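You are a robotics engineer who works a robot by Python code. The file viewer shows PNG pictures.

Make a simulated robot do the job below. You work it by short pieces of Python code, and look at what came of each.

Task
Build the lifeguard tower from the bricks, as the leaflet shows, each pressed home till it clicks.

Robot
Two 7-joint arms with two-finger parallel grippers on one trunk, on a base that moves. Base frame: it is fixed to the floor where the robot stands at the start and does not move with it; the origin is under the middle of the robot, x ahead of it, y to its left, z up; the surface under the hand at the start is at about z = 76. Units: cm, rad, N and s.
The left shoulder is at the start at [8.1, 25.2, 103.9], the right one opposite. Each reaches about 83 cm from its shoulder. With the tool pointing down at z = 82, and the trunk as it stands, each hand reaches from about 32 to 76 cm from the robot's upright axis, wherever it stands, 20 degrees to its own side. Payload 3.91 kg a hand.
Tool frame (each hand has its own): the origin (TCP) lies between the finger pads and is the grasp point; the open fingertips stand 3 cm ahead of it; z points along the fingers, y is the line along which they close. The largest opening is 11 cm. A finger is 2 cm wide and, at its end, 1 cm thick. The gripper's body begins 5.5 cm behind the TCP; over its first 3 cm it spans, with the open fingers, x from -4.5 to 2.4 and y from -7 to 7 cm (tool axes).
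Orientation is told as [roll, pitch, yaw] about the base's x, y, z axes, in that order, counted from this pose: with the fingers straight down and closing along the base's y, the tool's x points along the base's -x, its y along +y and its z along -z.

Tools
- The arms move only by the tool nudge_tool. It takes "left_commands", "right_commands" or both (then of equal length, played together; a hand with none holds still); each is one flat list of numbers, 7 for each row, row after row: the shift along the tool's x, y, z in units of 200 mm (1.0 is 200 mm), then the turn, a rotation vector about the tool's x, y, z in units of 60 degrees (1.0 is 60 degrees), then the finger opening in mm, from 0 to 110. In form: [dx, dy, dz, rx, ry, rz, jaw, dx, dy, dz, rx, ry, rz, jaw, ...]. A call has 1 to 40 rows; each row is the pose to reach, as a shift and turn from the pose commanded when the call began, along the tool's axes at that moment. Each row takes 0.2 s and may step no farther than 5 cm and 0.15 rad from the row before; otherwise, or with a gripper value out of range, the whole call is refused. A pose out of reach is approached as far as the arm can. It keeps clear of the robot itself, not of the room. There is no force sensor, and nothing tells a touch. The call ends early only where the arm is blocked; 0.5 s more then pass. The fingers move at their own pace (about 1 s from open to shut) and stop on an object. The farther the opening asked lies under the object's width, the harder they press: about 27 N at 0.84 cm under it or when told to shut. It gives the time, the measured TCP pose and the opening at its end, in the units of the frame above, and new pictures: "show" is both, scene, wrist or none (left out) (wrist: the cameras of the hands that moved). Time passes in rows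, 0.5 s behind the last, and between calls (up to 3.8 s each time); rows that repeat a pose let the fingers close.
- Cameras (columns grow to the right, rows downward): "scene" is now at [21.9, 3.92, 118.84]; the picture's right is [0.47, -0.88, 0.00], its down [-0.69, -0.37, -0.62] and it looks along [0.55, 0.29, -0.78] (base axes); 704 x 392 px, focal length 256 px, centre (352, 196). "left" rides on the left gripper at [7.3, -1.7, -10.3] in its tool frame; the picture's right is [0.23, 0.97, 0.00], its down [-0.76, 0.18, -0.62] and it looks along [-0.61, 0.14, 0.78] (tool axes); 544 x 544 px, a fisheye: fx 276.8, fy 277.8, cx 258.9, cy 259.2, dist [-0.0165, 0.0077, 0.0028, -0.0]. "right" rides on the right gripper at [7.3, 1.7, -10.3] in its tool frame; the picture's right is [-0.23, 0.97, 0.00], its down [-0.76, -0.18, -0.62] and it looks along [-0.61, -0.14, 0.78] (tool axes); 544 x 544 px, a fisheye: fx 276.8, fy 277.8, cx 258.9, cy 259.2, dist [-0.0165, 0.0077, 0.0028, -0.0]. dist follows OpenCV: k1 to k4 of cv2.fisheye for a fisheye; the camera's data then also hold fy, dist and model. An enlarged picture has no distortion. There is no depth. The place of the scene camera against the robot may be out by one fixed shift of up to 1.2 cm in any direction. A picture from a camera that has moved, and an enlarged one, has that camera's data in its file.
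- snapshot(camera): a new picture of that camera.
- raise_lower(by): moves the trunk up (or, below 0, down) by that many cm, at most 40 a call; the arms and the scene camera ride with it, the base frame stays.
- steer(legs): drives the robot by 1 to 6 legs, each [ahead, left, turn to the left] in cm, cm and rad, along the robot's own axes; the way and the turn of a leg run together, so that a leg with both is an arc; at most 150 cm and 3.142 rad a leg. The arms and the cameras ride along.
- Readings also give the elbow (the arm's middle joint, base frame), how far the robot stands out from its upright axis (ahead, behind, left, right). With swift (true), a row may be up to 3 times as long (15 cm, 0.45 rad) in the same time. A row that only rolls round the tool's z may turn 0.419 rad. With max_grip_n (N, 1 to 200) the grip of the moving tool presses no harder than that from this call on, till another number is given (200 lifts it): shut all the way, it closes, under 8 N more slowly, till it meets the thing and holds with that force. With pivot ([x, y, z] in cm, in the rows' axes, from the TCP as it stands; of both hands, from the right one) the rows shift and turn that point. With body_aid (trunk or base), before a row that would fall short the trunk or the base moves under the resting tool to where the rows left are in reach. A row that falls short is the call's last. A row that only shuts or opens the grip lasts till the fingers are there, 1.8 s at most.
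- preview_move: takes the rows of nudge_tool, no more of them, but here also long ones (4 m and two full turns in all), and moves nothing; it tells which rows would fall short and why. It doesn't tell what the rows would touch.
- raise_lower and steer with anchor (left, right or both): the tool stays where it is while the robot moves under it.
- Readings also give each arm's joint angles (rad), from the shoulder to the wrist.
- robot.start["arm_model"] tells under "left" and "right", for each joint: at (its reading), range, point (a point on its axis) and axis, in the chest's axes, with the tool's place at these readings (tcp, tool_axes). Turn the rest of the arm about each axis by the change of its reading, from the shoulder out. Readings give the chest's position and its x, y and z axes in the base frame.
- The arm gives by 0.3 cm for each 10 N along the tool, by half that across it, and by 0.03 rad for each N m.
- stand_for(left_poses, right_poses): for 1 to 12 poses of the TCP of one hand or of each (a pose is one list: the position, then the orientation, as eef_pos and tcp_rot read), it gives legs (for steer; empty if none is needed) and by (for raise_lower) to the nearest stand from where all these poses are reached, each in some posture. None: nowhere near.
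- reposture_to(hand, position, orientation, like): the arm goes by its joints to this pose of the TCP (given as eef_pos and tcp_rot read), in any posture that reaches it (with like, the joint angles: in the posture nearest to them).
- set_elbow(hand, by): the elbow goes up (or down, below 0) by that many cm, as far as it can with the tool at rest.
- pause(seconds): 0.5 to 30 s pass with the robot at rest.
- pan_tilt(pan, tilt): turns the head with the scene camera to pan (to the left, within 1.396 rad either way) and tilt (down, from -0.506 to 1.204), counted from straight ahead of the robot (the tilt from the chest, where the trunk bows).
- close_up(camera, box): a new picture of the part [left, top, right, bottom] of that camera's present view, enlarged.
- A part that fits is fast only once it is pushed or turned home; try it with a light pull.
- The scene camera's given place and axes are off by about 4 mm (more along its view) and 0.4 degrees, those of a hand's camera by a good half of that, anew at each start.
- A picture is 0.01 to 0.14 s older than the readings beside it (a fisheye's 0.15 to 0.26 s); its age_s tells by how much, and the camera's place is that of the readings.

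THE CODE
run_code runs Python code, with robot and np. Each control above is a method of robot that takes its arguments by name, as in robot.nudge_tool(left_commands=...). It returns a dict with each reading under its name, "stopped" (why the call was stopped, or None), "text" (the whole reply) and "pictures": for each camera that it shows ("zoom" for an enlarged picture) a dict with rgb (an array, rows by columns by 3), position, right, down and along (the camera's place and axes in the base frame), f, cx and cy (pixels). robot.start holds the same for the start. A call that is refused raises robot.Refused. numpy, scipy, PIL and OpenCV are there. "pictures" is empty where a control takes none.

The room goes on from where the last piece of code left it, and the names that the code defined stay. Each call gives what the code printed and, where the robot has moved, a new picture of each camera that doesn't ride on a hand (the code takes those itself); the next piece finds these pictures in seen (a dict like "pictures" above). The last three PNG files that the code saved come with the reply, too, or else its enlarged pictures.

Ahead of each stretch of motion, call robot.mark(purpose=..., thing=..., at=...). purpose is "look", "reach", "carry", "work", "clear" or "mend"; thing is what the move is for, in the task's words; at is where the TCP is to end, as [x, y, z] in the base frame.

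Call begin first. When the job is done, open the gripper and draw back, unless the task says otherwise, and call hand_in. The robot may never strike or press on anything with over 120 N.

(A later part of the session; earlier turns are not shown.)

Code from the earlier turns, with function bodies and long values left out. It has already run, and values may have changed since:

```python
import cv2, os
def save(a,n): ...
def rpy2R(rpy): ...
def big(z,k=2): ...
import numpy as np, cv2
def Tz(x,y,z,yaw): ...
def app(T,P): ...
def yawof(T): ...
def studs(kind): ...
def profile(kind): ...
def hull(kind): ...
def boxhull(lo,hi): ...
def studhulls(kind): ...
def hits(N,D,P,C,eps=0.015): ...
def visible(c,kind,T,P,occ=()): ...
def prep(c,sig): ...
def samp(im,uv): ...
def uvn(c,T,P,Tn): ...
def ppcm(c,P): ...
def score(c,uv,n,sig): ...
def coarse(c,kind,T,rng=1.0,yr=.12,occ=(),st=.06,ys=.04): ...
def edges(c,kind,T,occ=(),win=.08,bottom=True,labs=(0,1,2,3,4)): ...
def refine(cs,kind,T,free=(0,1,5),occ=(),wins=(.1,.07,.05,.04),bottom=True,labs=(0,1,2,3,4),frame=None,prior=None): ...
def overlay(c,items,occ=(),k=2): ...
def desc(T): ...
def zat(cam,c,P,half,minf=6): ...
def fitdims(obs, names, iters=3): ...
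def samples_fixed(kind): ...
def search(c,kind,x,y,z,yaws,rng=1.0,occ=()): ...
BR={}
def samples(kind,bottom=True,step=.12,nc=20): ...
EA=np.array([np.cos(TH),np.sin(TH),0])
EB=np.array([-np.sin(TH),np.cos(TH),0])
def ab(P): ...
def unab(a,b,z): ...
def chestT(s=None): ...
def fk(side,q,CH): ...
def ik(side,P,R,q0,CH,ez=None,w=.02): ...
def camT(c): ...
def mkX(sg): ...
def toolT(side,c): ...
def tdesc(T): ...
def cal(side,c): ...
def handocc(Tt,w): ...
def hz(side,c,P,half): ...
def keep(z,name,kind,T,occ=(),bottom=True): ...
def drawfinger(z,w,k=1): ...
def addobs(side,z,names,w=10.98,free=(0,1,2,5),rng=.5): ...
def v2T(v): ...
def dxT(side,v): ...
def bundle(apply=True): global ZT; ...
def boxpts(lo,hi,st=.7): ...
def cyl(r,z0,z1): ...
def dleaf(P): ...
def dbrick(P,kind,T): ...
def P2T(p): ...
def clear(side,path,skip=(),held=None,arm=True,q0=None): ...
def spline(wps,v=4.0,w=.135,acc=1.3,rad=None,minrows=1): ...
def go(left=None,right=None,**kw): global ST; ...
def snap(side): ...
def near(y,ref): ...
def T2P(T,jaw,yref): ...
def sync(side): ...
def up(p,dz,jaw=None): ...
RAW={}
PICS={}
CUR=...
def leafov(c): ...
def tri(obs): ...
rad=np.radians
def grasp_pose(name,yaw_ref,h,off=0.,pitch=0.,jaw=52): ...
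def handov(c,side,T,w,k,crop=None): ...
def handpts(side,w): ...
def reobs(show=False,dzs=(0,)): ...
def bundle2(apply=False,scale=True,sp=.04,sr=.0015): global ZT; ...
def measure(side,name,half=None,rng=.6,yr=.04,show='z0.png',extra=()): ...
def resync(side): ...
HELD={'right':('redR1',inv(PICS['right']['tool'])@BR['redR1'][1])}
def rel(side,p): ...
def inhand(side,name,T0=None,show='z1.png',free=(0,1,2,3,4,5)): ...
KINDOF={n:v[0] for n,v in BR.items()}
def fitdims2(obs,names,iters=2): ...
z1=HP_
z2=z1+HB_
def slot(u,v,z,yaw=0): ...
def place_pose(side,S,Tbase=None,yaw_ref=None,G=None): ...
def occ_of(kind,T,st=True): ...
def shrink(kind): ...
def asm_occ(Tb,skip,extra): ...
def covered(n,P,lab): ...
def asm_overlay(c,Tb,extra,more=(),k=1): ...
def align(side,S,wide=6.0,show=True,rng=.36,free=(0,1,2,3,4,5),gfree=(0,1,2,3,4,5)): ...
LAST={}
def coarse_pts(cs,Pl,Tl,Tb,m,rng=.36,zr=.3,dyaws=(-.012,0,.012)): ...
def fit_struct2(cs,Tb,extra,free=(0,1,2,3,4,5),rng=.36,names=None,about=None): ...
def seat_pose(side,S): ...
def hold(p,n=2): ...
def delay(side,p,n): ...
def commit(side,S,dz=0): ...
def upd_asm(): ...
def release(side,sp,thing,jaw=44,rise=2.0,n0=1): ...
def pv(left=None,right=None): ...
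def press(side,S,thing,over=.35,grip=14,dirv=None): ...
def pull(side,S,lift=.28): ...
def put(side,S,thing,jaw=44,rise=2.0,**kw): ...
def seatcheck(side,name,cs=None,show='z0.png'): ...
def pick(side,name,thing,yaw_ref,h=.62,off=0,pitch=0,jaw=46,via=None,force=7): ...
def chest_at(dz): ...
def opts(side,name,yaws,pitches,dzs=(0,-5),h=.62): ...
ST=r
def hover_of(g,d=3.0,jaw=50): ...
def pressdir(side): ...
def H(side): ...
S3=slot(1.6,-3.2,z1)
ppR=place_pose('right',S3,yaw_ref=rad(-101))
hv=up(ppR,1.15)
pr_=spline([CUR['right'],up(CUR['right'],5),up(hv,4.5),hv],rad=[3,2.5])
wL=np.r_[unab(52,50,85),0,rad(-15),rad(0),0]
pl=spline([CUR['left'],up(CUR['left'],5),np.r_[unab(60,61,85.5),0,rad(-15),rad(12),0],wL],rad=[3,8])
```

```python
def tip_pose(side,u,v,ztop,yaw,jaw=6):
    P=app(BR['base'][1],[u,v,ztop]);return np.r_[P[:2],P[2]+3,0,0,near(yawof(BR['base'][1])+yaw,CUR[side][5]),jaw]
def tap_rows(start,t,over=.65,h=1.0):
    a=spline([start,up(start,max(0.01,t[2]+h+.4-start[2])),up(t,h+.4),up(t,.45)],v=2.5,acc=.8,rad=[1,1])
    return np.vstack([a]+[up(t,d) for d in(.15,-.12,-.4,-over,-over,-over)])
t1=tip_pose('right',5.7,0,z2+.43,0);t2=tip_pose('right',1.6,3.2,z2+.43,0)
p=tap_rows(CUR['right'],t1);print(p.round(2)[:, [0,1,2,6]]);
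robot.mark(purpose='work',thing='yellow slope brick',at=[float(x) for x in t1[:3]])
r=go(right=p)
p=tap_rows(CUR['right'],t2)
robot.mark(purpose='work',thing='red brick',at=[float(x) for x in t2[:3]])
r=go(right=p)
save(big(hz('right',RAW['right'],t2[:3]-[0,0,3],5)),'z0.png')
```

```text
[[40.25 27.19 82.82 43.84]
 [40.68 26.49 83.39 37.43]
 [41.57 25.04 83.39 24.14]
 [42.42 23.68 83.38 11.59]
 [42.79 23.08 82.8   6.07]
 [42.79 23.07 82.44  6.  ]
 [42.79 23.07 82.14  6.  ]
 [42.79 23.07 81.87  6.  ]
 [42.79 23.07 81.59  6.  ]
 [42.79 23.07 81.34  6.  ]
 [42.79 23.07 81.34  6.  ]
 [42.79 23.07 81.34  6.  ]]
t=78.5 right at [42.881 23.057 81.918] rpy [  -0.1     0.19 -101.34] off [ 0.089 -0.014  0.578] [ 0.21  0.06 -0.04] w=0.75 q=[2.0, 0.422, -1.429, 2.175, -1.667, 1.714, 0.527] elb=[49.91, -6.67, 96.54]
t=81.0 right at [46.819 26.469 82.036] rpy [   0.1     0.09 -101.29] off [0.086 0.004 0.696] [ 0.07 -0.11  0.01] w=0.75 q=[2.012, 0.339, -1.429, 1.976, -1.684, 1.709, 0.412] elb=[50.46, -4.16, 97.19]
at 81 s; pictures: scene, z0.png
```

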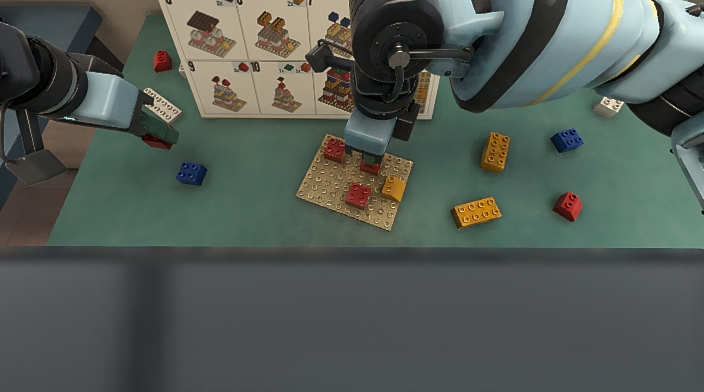

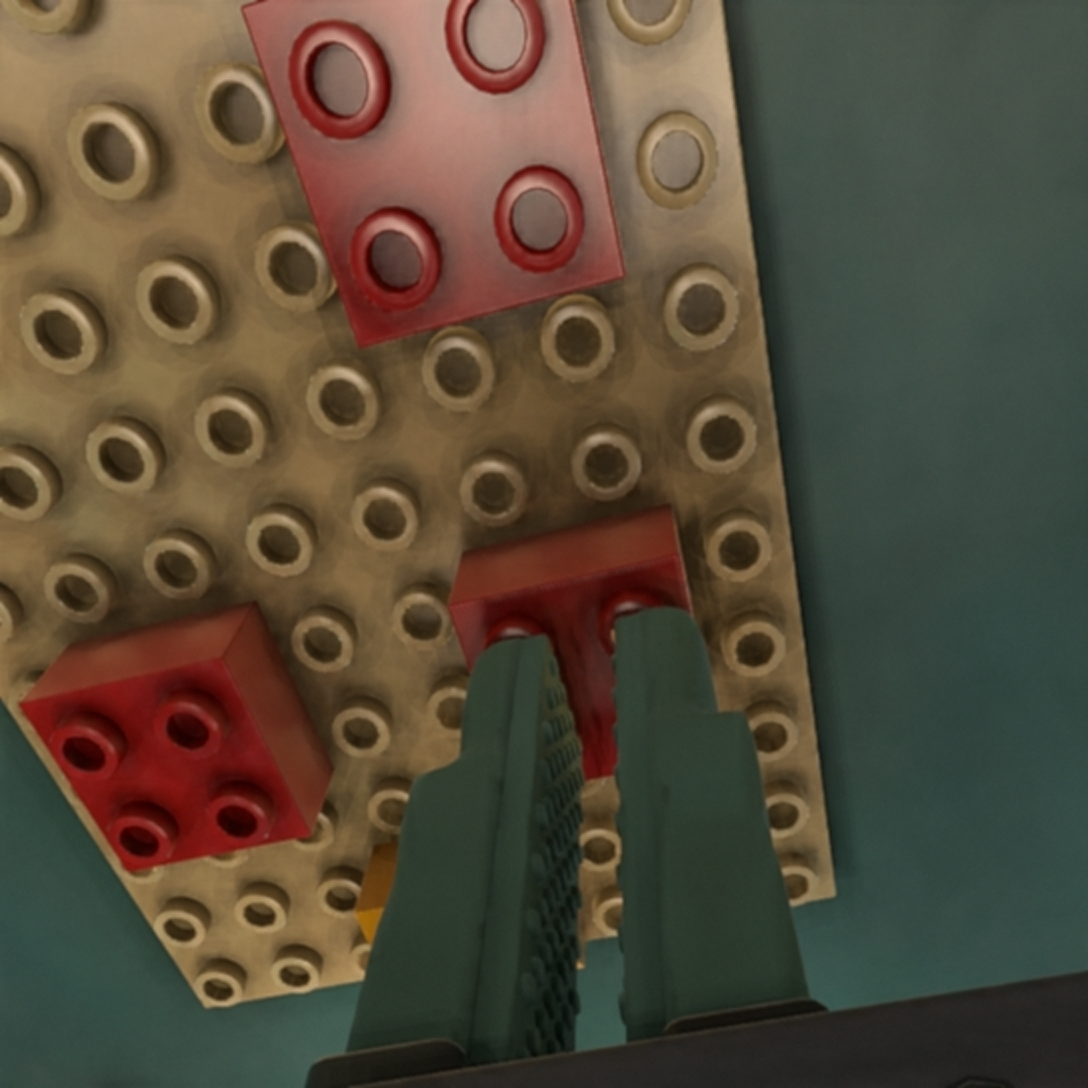

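```python
S4=slot(-4.8,-3.2,z1);ppL=place_pose('left',S4,yaw_ref=rad(-11));hv=up(ppL,1.15)
pl=spline([CUR['left'],up(hv,4.0),hv],rad=[2.5])
gR=grasp_pose('whiteR1',rad(-121),.62,jaw=46);hR=hover_of(gR)
pr_=spline([CUR['right'],up(CUR['right'],4.2,10),up(hR,3),hR],rad=[2.5,3]);pl=delay('left',pl,len(pr_)-len(pl))
print(len(pl),len(pr_),clear('left',pl,held=H('left')),clear('right',pr_,skip=['whiteR1']));print([round(float(np.linalg.norm(a[:3]-b[:3])),1) for a,b in zip(pl,pr_)])
assert pv(pl,pr_)
robot.mark(purpose='carry',thing='red brick',at=[float(x) for x in ppL[:3]])
r=go(left=hold(pl),right=hold(pr_),max_grip_n=14)
for n in('slopeY','redR1','redR2'): seatcheck('scene',n,show='z1.png')
T,E=align('left',S4)
```

```text
16 16 ({'base': (0.7, (15, 'brick')), 'redR2': (2.1, (15, 'finger')), 'blueL': (3.0, (6, 'brick')), 'redL1': (3.2, (14, 'brick'))}, array([ 2.12,  0.47, -1.6 ,  2.34,  1.24, -1.55,  1.51])) ({'redR1': (0.3, (0, 'finger')), 'base': (2.2, (0, 'finger')), 'slopeY': (2.2, (0, 'finger')), 'redR2': (3.4, (0, 'finger'))}, array([ 1.8 ,  1.13, -1.06,  1.53, -1.74,  1.73, -0.5 ]))
[32.1, 32.2, 35.0, 38.7, 42.4, 46.2, 49.1, 50.9, 51.6, 51.9, 52.2, 52.7, 53.2, 54.0, 54.6, 54.6]
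preview: every row is in reach
t=84.8 left at [41.169 34.184 81.474] rpy [ -0.21 -14.95 -11.4 ] off [ 0.011  0.069 -0.018] [-0.19  0.09  0.05] w=3.11 q=[1.972, 0.471, -1.47, 2.342, 1.185, -1.67, 1.457] elb=[37.08, 65.68, 96.12]
t=84.8 right at [ 65.811 -14.605  82.656] rpy [  -0.14   -0.09 -121.63] off [0.093 0.033 0.036] [-0.    0.17 -0.06] w=4.96 q=[1.948, 1.159, -1.279, 1.534, -1.662, 1.653, -0.492] elb=[38.19, -27.53, 99.43]
slopeY base xyz [43.613 28.232 75.746] rp [-0.31 -0.24] yaw -101.45 {'score': 0.65, 'n': 1231, 'med': 0.0096} | z only 0.018 0.0098 | free [-0.003  0.009  0.003] 0.0097
redR1 base xyz [43.607 28.235 75.761] rp [-0.36 -0.24] yaw -101.45 {'score': 0.63, 'n': 987, 'med': 0.01} | z only -0.014 0.0123 | free [-0.012  0.047 -0.099] 0.0101
redR2 base xyz [43.608 28.235 75.756] rp [-0.36 -0.25] yaw -101.45 {'score': 0.64, 'n': 1352, 'med': 0.0105} | z only 0.012 0.0084 | free [-0.004  0.029 -0.06 ] 0.0084
in hand redL2 pos [ 0.432 -0.008  3.685] world xyz [41.687 34.057 77.802] rp [0.15 0.31] yaw -11.23 score 0.59 292 0.0083
base xyz [43.768 28.569 75.929] rp [-0.01  0.19] yaw -101.04 {'score': 0.66, 'n': 1679, 'med': 0.0119}
>> brick minus slot (slot axes): [-0.194  0.107  1.216] tilt/yaw [-0.04  0.31 -0.19]
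at 85 s; pictures: scene, z1.png, z0.png
```

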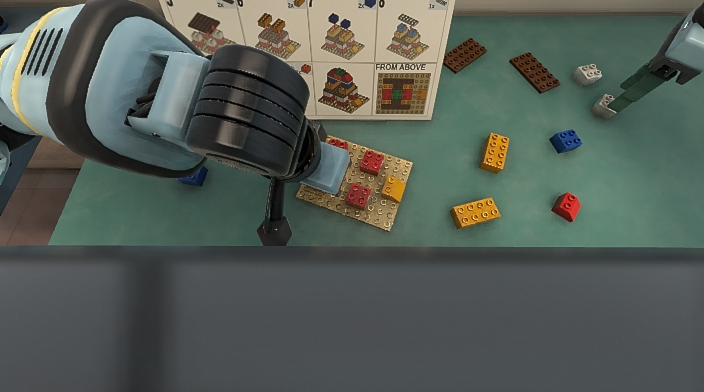

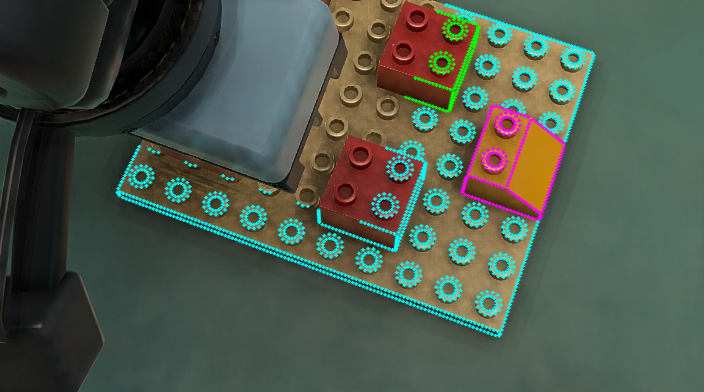

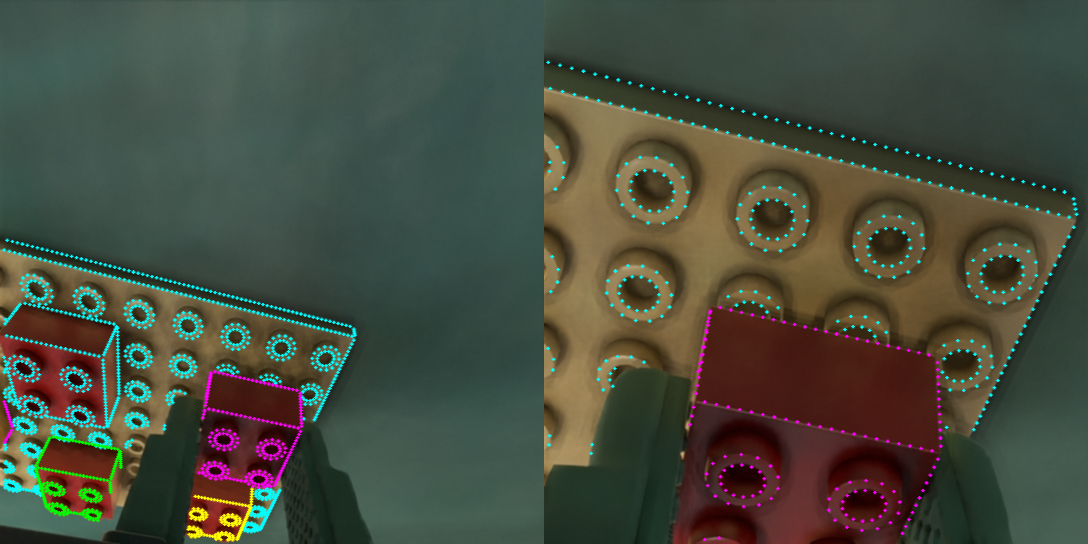

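```python
def press(side,S,thing,over=.62,grip=16,dirv=None,tol=.045):
    T=LAST['T'];BR['base'][1]=Tz(T[0,3],T[1,3],T[2,3],yawof(T));sp=seat_pose(side,S);h=CUR[side][2]-sp[2];LAST['sp']=sp
    robot.mark(purpose='work',thing=thing,at=[float(x) for x in sp[:3]])
    ds=[h-.15]+[d for d in(.8,.58,.38,.18) if d<h-.27]
    rows=[up(sp,d) for d in ds];dv=pressdir(side) if dirv is None else dirv;k=max(3,int(np.ceil(over/.25)))
    for d in list(np.linspace(0,over,k+1))+[over,over]: p=sp.copy();p[:3]+=dv*d;rows.append(p)
    go(**{side:rows},max_grip_n=grip);LAST['zp']=PICS[side]['tool'][2,3]
    T,E=align(side,S);ok=-.12<E[2,3]<tol and np.hypot(*E[:2,3])<.1 and abs(LAST['e'][:2]).max()<1.2;LAST['Ep']=E.copy();print('SEATED' if ok else 'NOT SEATED');return ok
put('left',S4,'red brick')
```

```text
t=87.0 left at [41.121 34.015 80.34 ] rpy [ -0.18 -15.1  -11.35] off [0.029 0.083 0.665] [-0.19 -0.06 -0.08] w=3.11 q=[1.972, 0.469, -1.504, 2.342, 1.157, -1.651, 1.468] elb=[37.01, 65.74, 96.1]
in hand redL2 pos [ 0.414 -0.023  3.715] world xyz [41.671 33.869 76.646] rp [-0.23  0.07] yaw -11.30 score 0.58 293 0.0063
base xyz [43.835 28.566 76.042] rp [-0.07  0.12] yaw -101.02 {'score': 0.61, 'n': 1527, 'med': 0.0134}
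>> brick minus slot (slot axes): [ 0.007  0.061 -0.05 ] tilt/yaw [-0.35  0.   -0.28]
SEATED
t=88.1 left at [41.048 34.154 80.469] rpy [ -0.14 -14.85 -11.37] off [ 0.032  0.207 -0.085] [-0.11  0.17 -0.09] w=3.11 q=[1.974, 0.469, -1.499, 2.344, 1.168, -1.655, 1.468] elb=[37.01, 66.11, 95.87]
in hand redL2 pos [ 0.407 -0.02   3.729] world xyz [41.594 34.014 76.761] rp [-0.14  0.32] yaw -11.29 score 0.59 292 0.0056
base xyz [43.744 28.709 76.147] rp [-0.33  0.15] yaw -101.04 {'score': 0.59, 'n': 1540, 'med': 0.012}
>> brick minus slot (slot axes): [ 0.003  0.07  -0.056] tilt/yaw [-0.29 -0.02 -0.25]
pull: hand rose 0.13 gap grew -0.007 FAST
t=89.8 left at [40.992 34.088 82.352] rpy [ -0.2  -15.11 -11.37] off [-0.024  0.141  0.077] [-0.21 -0.07 -0.1 ] w=4.38 q=[2.002, 0.466, -1.459, 2.351, 1.22, -1.677, 1.471] elb=[37.11, 65.92, 96.6]
at 90 s; pictures: scene, z0.png
```

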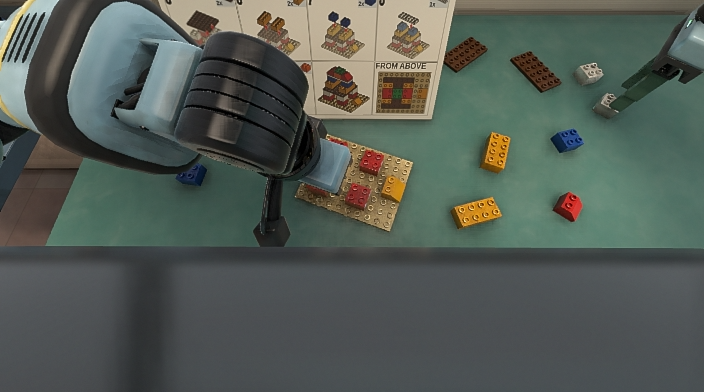

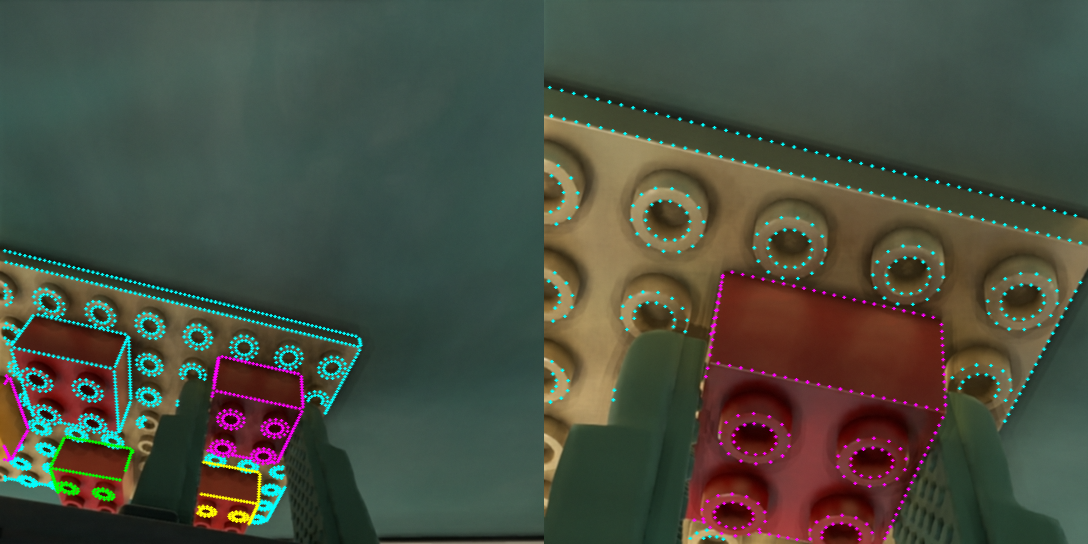

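```python
snap('right');measure('right','whiteR1');okR=pick('right','whiteR1','white brick',rad(-121))
qL=np.array(ST['left_joint angles']);qR=np.array(ST['right_joint angles'])
opts('left','whiteL1',(14,-76,104),(0,-10,-18,-25,15,25),dzs=(-2,));opts('left','whiteL2',(-23,-113,67),(-15,-25,-32,25),dzs=(-2,))
```

```text
whiteR1 xyz [ 66.21  -14.763  76.051] rp [0. 0.] yaw -31.27 score 0.75 320 0.0054 moved [ 0.49 -0.12  0.05]
clearance {'whiteR2': (3.1, (4, 'finger'))}
t=92.3 right at [ 66.151 -14.669  79.677] rpy [   0.07    0.01 -121.32] off [-0.004  0.14   0.029] [-0.03 -0.07 -0.1 ] w=3.12 q=[1.932, 1.155, -1.333, 1.515, -1.67, 1.578, -0.511] elb=[37.85, -27.49, 98.74]
in hand whiteR1 pos [ 0.042 -0.006  3.671] world xyz [ 66.172 -14.632  76.006] rp [-0.46  0.09] yaw -31.17 score 0.73 295 0.0054
HELD
whiteL1 14 0 {'leaf': (0.0, (0, 'wrist')), 'slopeL': (1.2, (0, 'finger'))} [([1.26, 1.62, -1.46, 0.6], np.float64(0.0), np.float64(-1.2))]
whiteL1 14 -10 {'leaf': (0.0, (0, 'body')), 'slopeL': (1.2, (0, 'finger'))} [([1.47, 1.48, -1.32, 0.73], np.float64(0.0), np.float64(0.4))]
whiteL1 14 -18 {'leaf': (0.0, (0, 'body')), 'slopeL': (1.2, (0, 'finger'))} [([1.62, 1.34, -1.22, 0.84], np.float64(0.0), np.float64(2.1))]
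whiteL1 14 -25 {'leaf': (0.0, (0, 'body')), 'slopeL': (1.2, (0, 'finger'))} [([1.73, 1.2, -1.13, 0.95], np.float64(0.0), np.float64(3.6))]
whiteL1 14 15 {'leaf': (0.6, (0, 'wrist')), 'slopeL': (1.2, (0, 'finger'))} [([0.83, 1.82, -1.67, 0.37], np.float64(0.0), np.float64(-0.3))]
whiteL1 14 25 {'leaf': (0.7, (0, 'cam')), 'wall': (1.2, (0, 'wrist')), 'slopeL': (1.2, (0, 'finger'))} [([0.16, 0.44, -2.0, -0.01], np.float64(0.3), np.float64(-1.7))]
whiteL1 -76 0 {'leaf': (0.0, (0, 'wrist'))} [([1.26, 1.62, -1.46, -0.97], np.float64(0.0), np.float64(-1.2))]
whiteL1 -76 -10 {'leaf': (2.1, (0, 'body')), 'slopeL': (3.3, (0, 'finger'))} [([1.24, 1.78, -1.37, -1.08], np.float64(0.0), np.float64(2.6))]
whiteL1 -76 -18 {'slopeL': (3.0, (0, 'finger'))} [([1.21, 1.93, -1.3, -1.18], np.float64(0.0), np.float64(5.5))]
whiteL1 -76 -25 {'slopeL': (2.6, (0, 'finger'))} [([1.17, 2.09, -1.25, -1.29], np.float64(0.0), np.float64(8.0))]
whiteL1 -76 15 {'leaf': (0.0, (0, 'body'))} [([1.26, 1.43, -1.61, -0.86], np.float64(0.0), np.float64(-4.9))]
whiteL1 -76 25 {'leaf': (0.0, (0, 'body'))} [([1.24, 1.33, -1.7, -0.81], np.float64(0.0), np.float64(-5.5))]
whiteL1 104 0 {'leaf': (0.0, (0, 'wrist'))} [([1.26, 1.62, -1.46, 2.17], np.float64(0.0), np.float64(-1.2))]
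whiteL1 104 -10 {'leaf': (0.0, (0, 'body'))} [([1.26, 1.49, -1.56, 2.25], np.float64(0.0), np.float64(-4.6))]
whiteL1 104 -18 {'leaf': (0.0, (0, 'body'))} [([1.25, 1.4, -1.64, 2.3], np.float64(0.0), np.float64(-5.1))]
whiteL1 104 -25 {'leaf': (0.0, (0, 'body'))} [([1.24, 1.33, -1.7, 2.33], np.float64(0.0), np.float64(-5.5))]
whiteL1 104 15 {'leaf': (1.1, (0, 'cam')), 'slopeL': (3.1, (0, 'finger'))} [([1.22, 1.87, -1.32, 2.0], np.float64(0.0), np.float64(4.4))]
whiteL1 104 25 {'leaf': (2.0, (0, 'cam')), 'slopeL': (2.6, (0, 'finger'))} [([1.17, 2.09, -1.25, 1.85], np.float64(0.0), np.float64(8.0))]
whiteL2 -23 -15 {'wall': (2.5, (0, 'body'))} [([0.65, 1.94, -1.19, -0.49], np.float64(0.0), np.float64(4.5))]
whiteL2 -23 -25 {} [([0.91, 1.92, -0.99, -0.43], np.float64(0.0), np.float64(6.5))]
whiteL2 -23 -32 {} [([1.03, 1.97, -0.83, -0.43], np.float64(0.0), np.float64(7.6))]
whiteL2 -23 25 {'wall': (-8.3, (0, 'wrist'))} [([0.19, 0.87, -1.68, -0.59], np.float64(7.1), np.float64(-4.9))]
whiteL2 -113 -15 {'wall': (-2.9, (0, 'wrist'))} [([0.19, 1.5, -1.55, -2.25], np.float64(4.6), np.float64(3.2))]
whiteL2 -113 -25 {'wall': (-5.3, (0, 'wrist'))} [([0.19, 1.61, -1.6, -2.26], np.float64(6.6), np.float64(5.1))]
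whiteL2 -113 -32 {'wall': (-6.8, (0, 'wrist'))} [([0.19, 1.64, -1.63, -2.26], np.float64(7.9), np.float64(6.4))]
whiteL2 -113 25 {'leaf': (0.0, (0, 'wrist')), 'wall': (1.6, (0, 'body'))} [([0.82, 1.34, -1.32, -1.66], np.float64(0.0), np.float64(-5.1))]
whiteL2 67 -15 {'leaf': (0.0, (0, 'wrist')), 'wall': (0.7, (0, 'body'))} [([0.57, -1.5, 1.32, -1.89], np.float64(0.0), np.float64(-2.7))]
whiteL2 67 -25 {'leaf': (0.0, (0, 'wrist')), 'wall': (1.6, (0, 'body'))} [([0.82, -1.8, 1.32, -1.66], np.float64(0.0), np.float64(-5.1))]
whiteL2 67 -32 {'leaf': (0.0, (0, 'wrist')), 'wall': (2.1, (0, 'body'))} [([0.93, -1.94, 1.33, -1.53], np.float64(0.0), np.float64(-5.5))]
whiteL2 67 25 {'wall': (-5.3, (0, 'wrist'))} [([0.19, -0.43, 1.51, -2.32], np.float64(6.6), np.float64(5.1))]
at 92 s; pictures: scene, z0.png, z1.png
```

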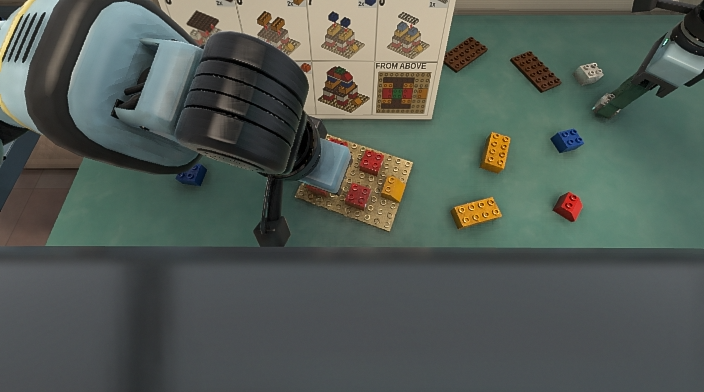

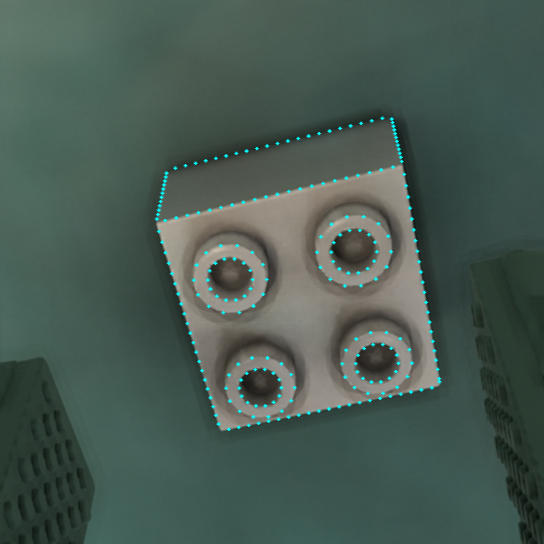

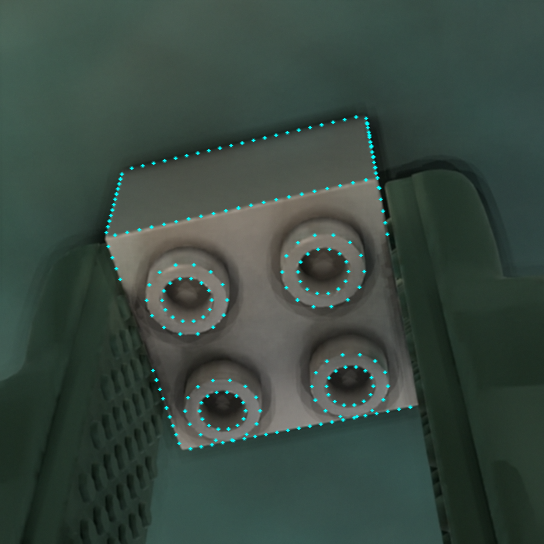

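```python
gL=grasp_pose('whiteL1',rad(-76),.6,off=-.15,pitch=rad(-16),jaw=46);hL=hover_of(gL)
pl=spline([CUR['left'],up(CUR['left'],4),np.r_[unab(56,55,87),0,rad(-16),rad(-55),50],up(hL,2.5)+np.r_[1.5*EB-1*EA,0,0,0,0],hL],rad=[3,10,2.5])
S5=slot(1.6,3.2,z2);ppR=place_pose('right',S5,yaw_ref=rad(-101));hv=up(ppR,1.15)
pr_=spline([CUR['right'],up(CUR['right'],5.5),up(hv,2.5),hv],rad=[3,2]);pr_=delay('right',pr_,len(pl)-len(pr_))
print(len(pl),len(pr_),clear('left',pl,skip=['whiteL1']),clear('right',pr_,held=H('right')));print([round(float(np.linalg.norm(a[:3]-b[:3])),1) for a,b in zip(pl,pr_)])
assert pv(pl,pr_)
```

```text
16 16 ({'redL2': (1.1, (0, 'finger')), 'redR2': (1.7, (0, 'finger')), 'leaf': (2.4, (15, 'body')), 'base': (3.0, (0, 'finger'))}, array([ 1.92,  0.79, -1.13,  1.23,  1.56, -1.61, -1.09])) ({'redR1': (0.7, (15, 'brick')), 'slopeY': (1.8, (15, 'brick')), 'base': (2.6, (15, 'brick')), 'redR2': (2.6, (15, 'finger')), 'redL1': (3.3, (15, 'brick'))}, array([ 2.07,  0.34, -1.44,  1.98, -1.63,  1.7 ,  0.42]))
[54.9, 55.3, 55.5, 54.6, 53.9, 53.2, 52.6, 52.1, 51.4, 50.4, 48.7, 46.4, 44.3, 42.8, 41.9, 41.7]
preview: every row is in reach
at 92 s; pictures: scene
```

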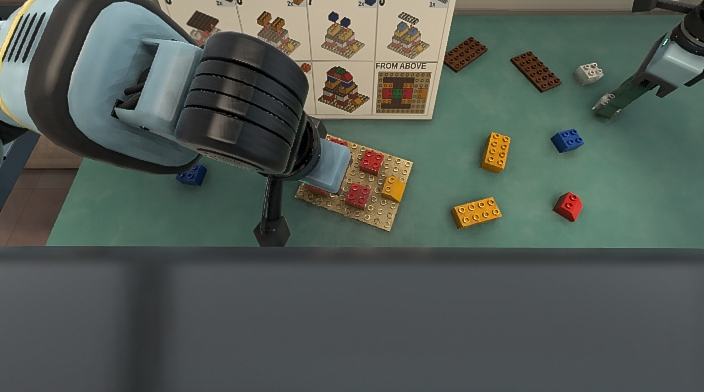

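```python
robot.mark(purpose='carry',thing='white brick',at=[float(x) for x in ppR[:3]])
r=go(left=hold(pl),right=hold(pr_),max_grip_n=14)
seatcheck('scene','redL2',show='z2.png');seatcheck('scene','redL1',show=None)
measure('left','whiteL1',show='z1.png')
T,E=align('right',S5)
```

```text
t=96.1 left at [61.503 65.419 82.737] rpy [ -0.22 -15.97 -76.24] off [-0.042  0.033 -0.022] [-0.02  0.22 -0.03] w=4.94 q=[1.997, 0.806, -1.283, 1.222, 1.651, -1.552, -1.101] elb=[30.04, 74.4, 98.72]
t=96.1 right at [46.545 26.514 83.252] rpy [  -0.04   -0.01 -101.25] off [-0.031  0.031 -0.129] [-0.    0.04 -0.06] w=3.08 q=[2.084, 0.34, -1.464, 1.983, -1.62, 1.674, 0.426] elb=[50.63, -3.86, 99.11]
redL2 base xyz [43.584 28.272 75.744] rp [-0.44 -0.06] yaw -101.47 {'score': 0.6, 'n': 1760, 'med': 0.0117} | z only 0.008 0.0115 | free [-0.008  0.008 -0.014] 0.0114
redL1 base xyz [43.584 28.275 75.751] rp [-0.3 -0.1] yaw -101.49 {'score': 0.58, 'n': 1206, 'med': 0.011} | z only -0.0 0.0127 | free [-0.014  0.051 -0.088] 0.0108
whiteL1 xyz [61.721 64.621 75.967] rp [0. 0.] yaw 14.12 score 0.76 346 0.0051 moved [ 0.02 -0.11 -0.03]
in hand whiteR1 pos [ 0.066 -0.007  3.666] world xyz [46.549 26.58  79.587] rp [-0.29  0.28] yaw -11.08 score 0.65 278 0.0053
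base xyz [43.735 28.69  75.887] rp [-0.18 -0.25] yaw -101.25 {'score': 0.66, 'n': 2781, 'med': 0.0108}
>> brick minus slot (slot axes): [-0.063 -0.041  1.143] tilt/yaw [-0.04  0.1   0.17]
at 96 s; pictures: scene, z2.png, z1.png, z0.png
```

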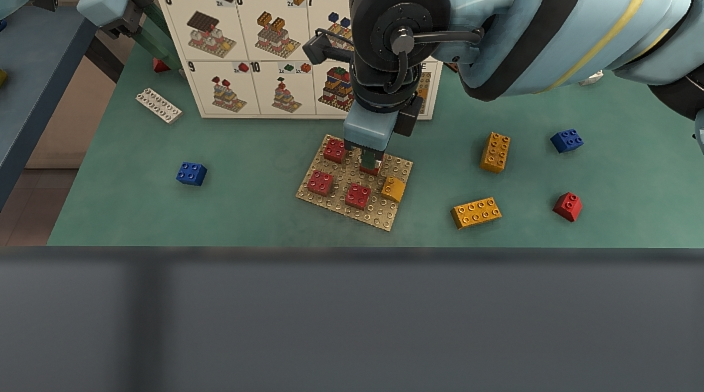

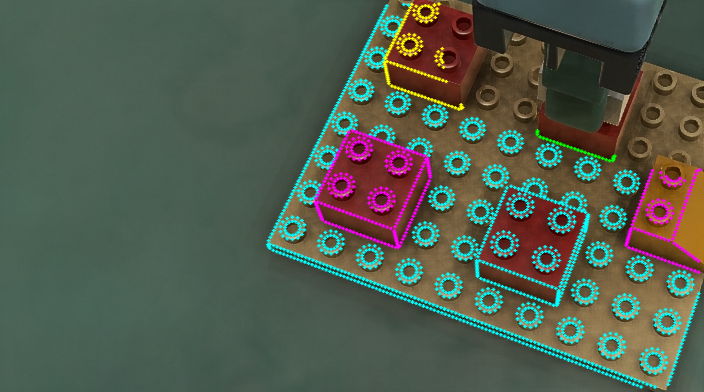

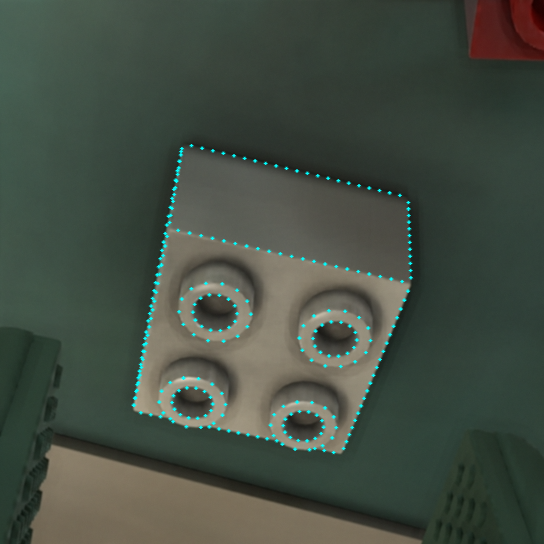

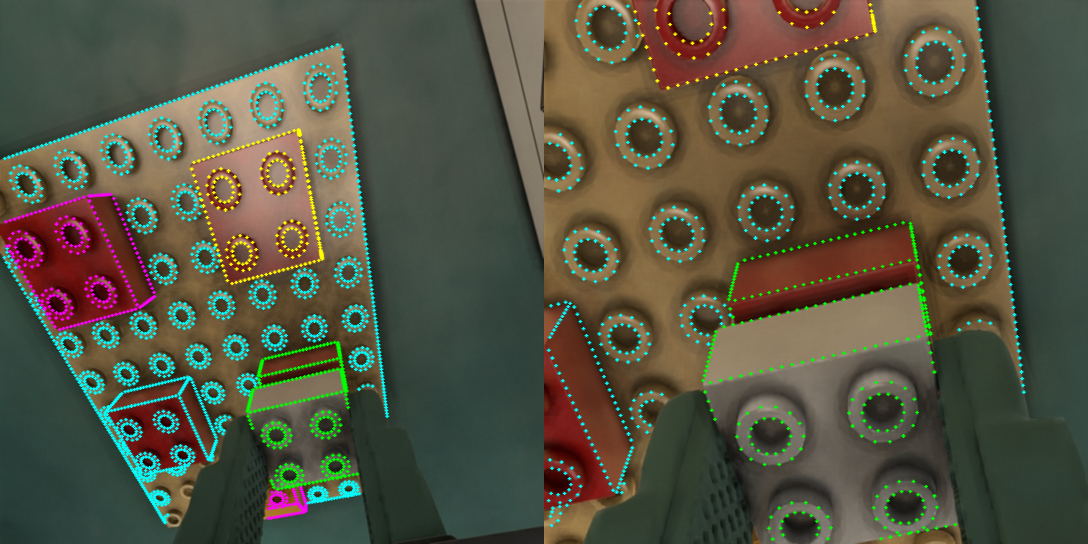

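```python
ok=put('right',S5,'white brick')
if ok:
    snap('left');measure('left','whiteL1',show=None);okL=pick('left','whiteL1','white brick',rad(-76),h=.55,off=-.15,pitch=rad(-16))
```

```text
t=98.4 right at [46.634 26.343 82.15 ] rpy [  -0.11    0.03 -101.24] off [ 0.035 -0.067  0.532] [0.05 0.11 0.12] w=3.09 q=[2.065, 0.344, -1.48, 1.979, -1.646, 1.66, 0.419] elb=[50.72, -3.79, 98.68]
in hand whiteR1 pos [0.067 0.003 3.647] world xyz [46.643 26.411 78.504] rp [-0.35  0.26] yaw -11.15 score 0.67 279 0.0056
base xyz [43.793 28.594 75.936] rp [-0.37 -0.28] yaw -101.11 {'score': 0.67, 'n': 2751, 'med': 0.0112}
>> brick minus slot (slot axes): [0.006 0.    0.02 ] tilt/yaw [-0.07 -0.11 -0.04]
SEATED
t=99.5 right at [46.757 26.375 82.471] rpy [  -0.07    0.01 -101.2 ] off [ 0.158 -0.034 -0.047] [0.02 0.07 0.16] w=3.09 q=[2.07, 0.344, -1.475, 1.981, -1.639, 1.665, 0.421] elb=[50.62, -3.64, 98.4]
in hand whiteR1 pos [0.067 0.003 3.646] world xyz [46.769 26.441 78.825] rp [-0.38  0.17] yaw -11.10 score 0.67 274 0.0058
base xyz [43.92  28.621 76.257] rp [-0.29 -0.3 ] yaw -101.07 {'score': 0.66, 'n': 2731, 'med': 0.0109}
>> brick minus slot (slot axes): [0.006 0.001 0.016] tilt/yaw [-0.08 -0.12 -0.02]
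pull: hand rose 0.32 gap grew -0.004 FAST
t=101.1 right at [46.61  26.659 84.274] rpy [   0.03    0.12 -101.53] off [0.01  0.249 0.036] [ 0.11 -0.05 -0.17] w=4.35 q=[2.094, 0.339, -1.447, 1.979, -1.604, 1.688, 0.429] elb=[50.82, -3.98, 99.42]
whiteL1 xyz [61.712 64.615 75.962] rp [0. 0.] yaw 14.08 score 0.76 347 0.0049 moved [-0.01 -0.01 -0.01]
clearance {'leaf': (2.4, (0, 'body')), 'slopeL': (3.3, (4, 'finger'))}
t=103.7 left at [61.496 65.318 79.728] rpy [ -0.18 -15.9  -75.69] off [-0.101  0.082  0.032] [0.05 0.19 0.23] w=3.14 q=[1.941, 0.803, -1.285, 1.218, 1.628, -1.499, -1.105] elb=[29.92, 74.25, 97.07]
in hand whiteL1 pos [ 0.324 -0.023  3.742] world xyz [61.638 64.618 76.04 ] rp [ 0.01 -0.12] yaw 14.81 score 0.62 287 0.0042
HELD
at 104 s; pictures: scene, z0.png, z1.png
```

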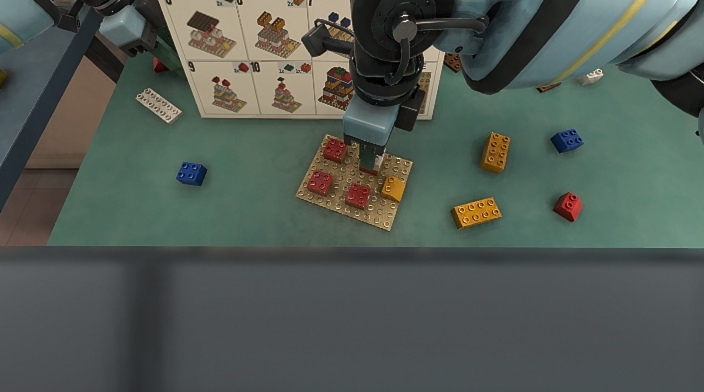

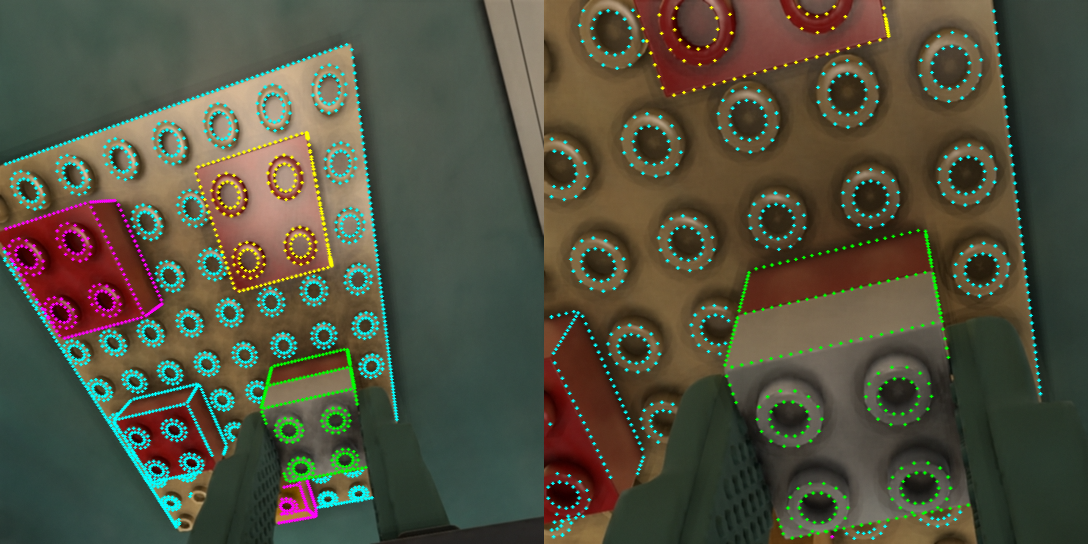

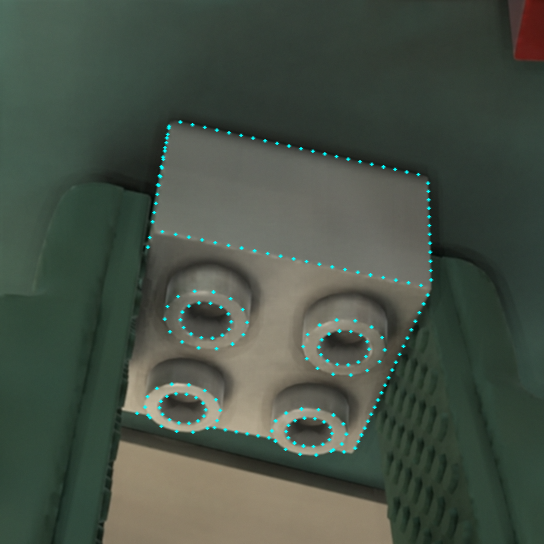

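```python
def fixR(n,d=(.45,-.15,0)): BR[n][1][:3,3]+=d
fixR('whiteR2')
S6=slot(-4.8,3.2,z2);ppL=place_pose('left',S6,yaw_ref=rad(-101));hv=up(ppL,1.15)
pl=spline([CUR['left'],up(CUR['left'],5.5)+np.r_[1.0*EB,0,0,0,0],np.r_[unab(56,55,86.5),0,rad(-16),rad(-85),0],up(hv,2.8),hv],rad=[2.5,9,2])
gR=grasp_pose('whiteR2',rad(-65),.62,jaw=46);hR=hover_of(gR)
pr_=spline([CUR['right'],up(CUR['right'],3),np.r_[unab(56,-2,87.3),0,0,rad(-85),50],up(hR,3),hR],rad=[2,10,3])
print(len(pl),len(pr_),clear('left',pl,held=H('left')),clear('right',pr_,skip=['whiteR2']))
assert pv(pl,pr_)
robot.mark(purpose='carry',thing='white brick',at=[float(x) for x in ppL[:3]])
r=go(left=hold(pl),right=hold(pr_),max_grip_n=14)
seatcheck('scene','whiteR1',show='z2.png')
measure('right','whiteR2',show='z1.png')
T,E=align('left',S6)
```

```text
16 17 ({'redL1': (0.7, (15, 'brick')), 'redL2': (2.5, (15, 'finger')), 'leaf': (2.7, (1, 'body')), 'slopeL': (2.7, (1, 'brick')), 'base': (2.7, (15, 'brick')), 'whiteR1': (3.2, (14, 'brick')), 'redR1': (3.3, (15, 'brick'))}, array([ 1.99,  0.49, -1.37,  1.94,  1.6 , -1.49, -0.52])) ({'whiteR1': (1.3, (0, 'finger')), 'redR1': (3.2, (0, 'finger')), 'redR2': (3.4, (0, 'finger'))}, array([ 2.03,  0.9 , -1.32,  1.14, -1.71,  1.66, -1.61]))
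preview: every row is in reach
t=107.6 left at [48.155 33.498 83.423] rpy [  -0.22  -16.   -101.33] off [0.005 0.08  0.027] [0.04 0.21 0.24] w=3.1 q=[1.995, 0.494, -1.374, 1.932, 1.602, -1.487, -0.517] elb=[36.58, 66.61, 97.17]
t=107.6 right at [ 73.594 -12.35   82.531] rpy [ -0.27  -0.18 -65.56] off [-0.009  0.083 -0.089] [-0.27  0.17 -0.04] w=4.96 q=[2.066, 0.901, -1.386, 1.134, -1.677, 1.635, -1.607] elb=[43.91, -21.11, 99.99]
whiteR1 base xyz [43.637 28.295 75.763] rp [-0.37 -0.12] yaw -101.35 {'score': 0.57, 'n': 2120, 'med': 0.0114} | z only 0.012 0.0093 | free [-0.006 -0.009  0.023] 0.0079
whiteR2 xyz [ 73.715 -12.339  75.891] rp [0. 0.] yaw 24.55 score 0.79 360 0.0043 moved [ 0.11  0.09 -0.11]
in hand whiteL1 pos [ 0.344 -0.031  3.708] world xyz [47.975 32.829 79.763] rp [0.01 0.15] yaw -10.94 score 0.61 288 0.0064
base xyz [43.918 28.554 76.077] rp [ 0.1  -0.04] yaw -100.90 {'score': 0.64, 'n': 2038, 'med': 0.0102}
>> brick minus slot (slot axes): [-0.162 -0.019  1.124] tilt/yaw [ 0.05  0.25 -0.03]
at 108 s; pictures: scene, z2.png, z1.png, z0.png
```

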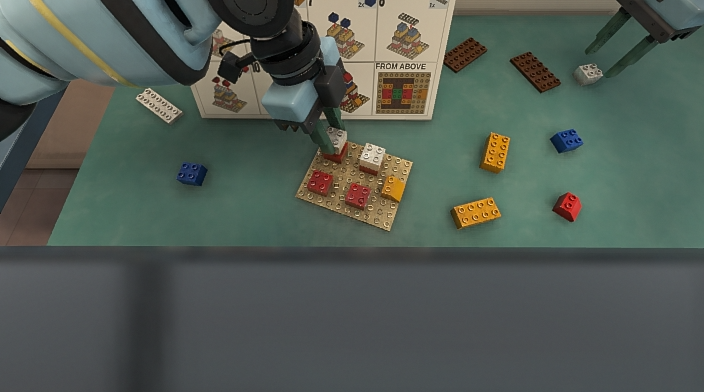

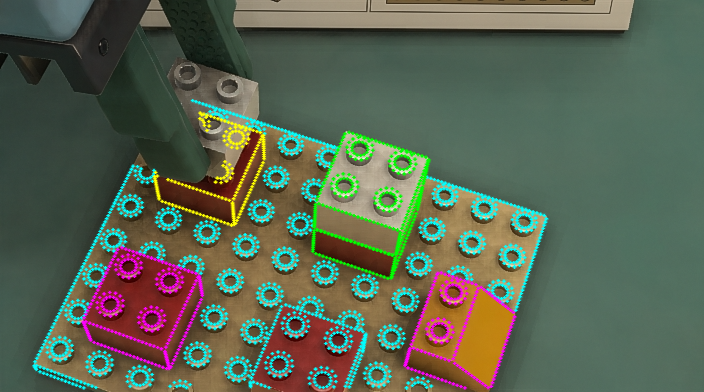

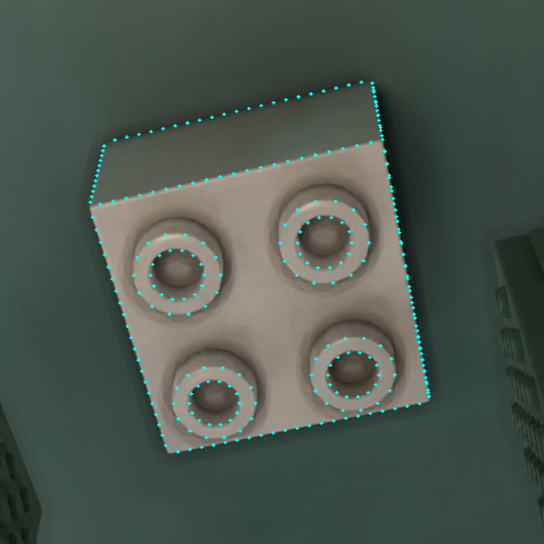

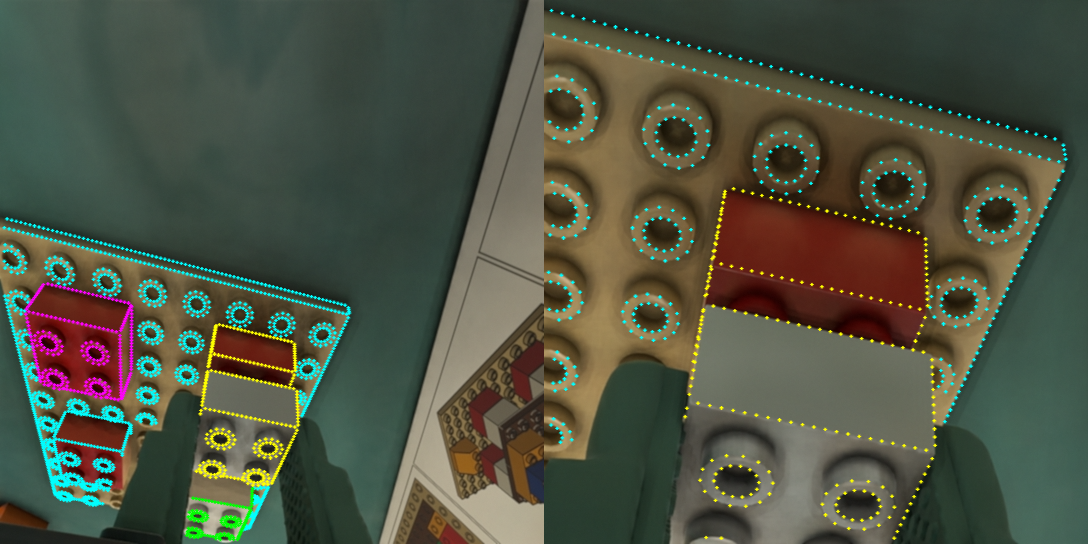

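```python
ok=put('left',S6,'white brick')
if ok:
    snap('right');measure('right','whiteR2',show=None);okR=pick('right','whiteR2','white brick',rad(-65))
```

```text
t=109.9 left at [48.188 33.327 82.579] rpy [  -0.07  -16.13 -101.39] off [0.065 0.154 0.904] [-0.11  0.1   0.19] w=3.09 q=[1.979, 0.489, -1.381, 1.927, 1.583, -1.478, -0.522] elb=[36.64, 66.58, 96.53]
in hand whiteL1 pos [ 0.332 -0.035  3.717] world xyz [48.008 32.635 78.916] rp [-0.16  0.35] yaw -10.91 score 0.59 286 0.0051
base xyz [43.867 28.605 75.951] rp [ 0.2  -0.08] yaw -100.94 {'score': 0.65, 'n': 2025, 'med': 0.0104}
>> brick minus slot (slot axes): [0.062 0.112 0.4  ] tilt/yaw [-0.08  0.55  0.03]
NOT SEATED
at 110 s; pictures: scene, z0.png
```

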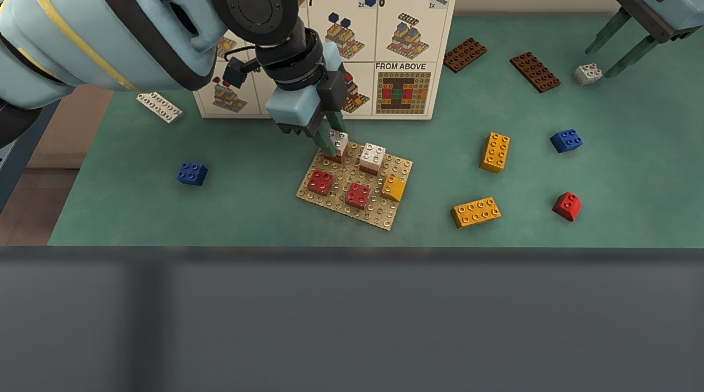

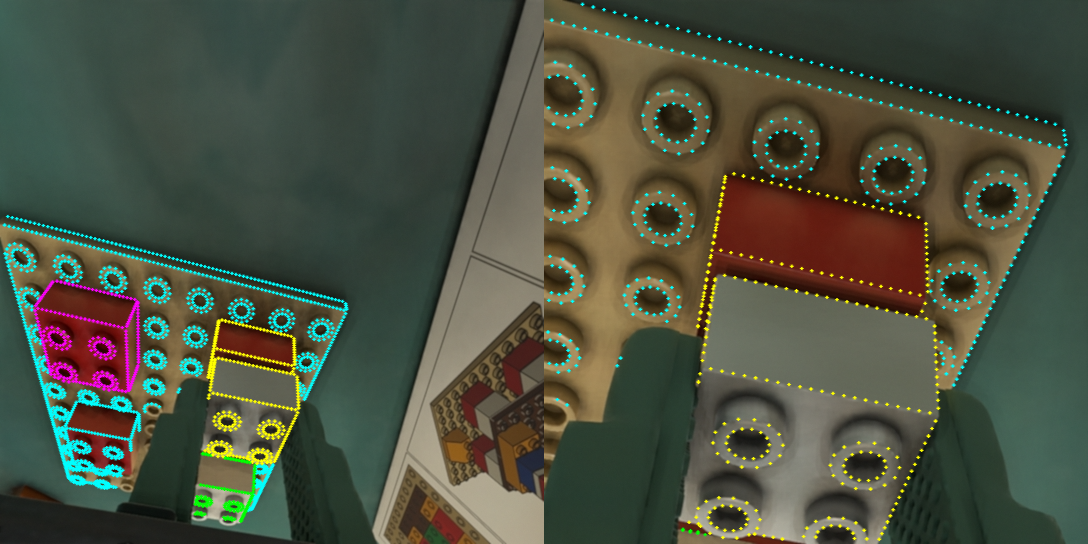

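```python
sp=LAST['sp'];robot.mark(purpose='mend',thing='white brick',at=[float(x) for x in sp[:3]])
T=LAST['T'];corr=-(T[:3,:3]@np.r_[LAST['E'][:2,3],0])*.7
q=up(sp,.6);q2=q.copy();q2[:3]+=corr
go(left=[up(sp,0),up(sp,.4),q,q2,q2,q2]);T,E=align('left',S6)
```

```text
t=111.2 left at [47.938 33.429 82.922] rpy [  -0.17  -15.99 -101.42] off [-0.132  0.118  0.051] [0.05 0.16 0.12] w=3.09 q=[1.983, 0.49, -1.375, 1.934, 1.588, -1.485, -0.517] elb=[36.76, 66.51, 96.78]
in hand whiteL1 pos [ 0.342 -0.041  3.697] world xyz [47.751 32.764 79.274] rp [0.08 0.61] yaw -10.97 score 0.6 290 0.0058
base xyz [43.729 28.638 76.053] rp [ 0.15 -0.08] yaw -100.94 {'score': 0.61, 'n': 1990, 'med': 0.0105}
>> brick minus slot (slot axes): [-0.009 -0.026  0.659] tilt/yaw [ 0.16  0.76 -0.03]
at 111 s; pictures: scene, z0.png
```

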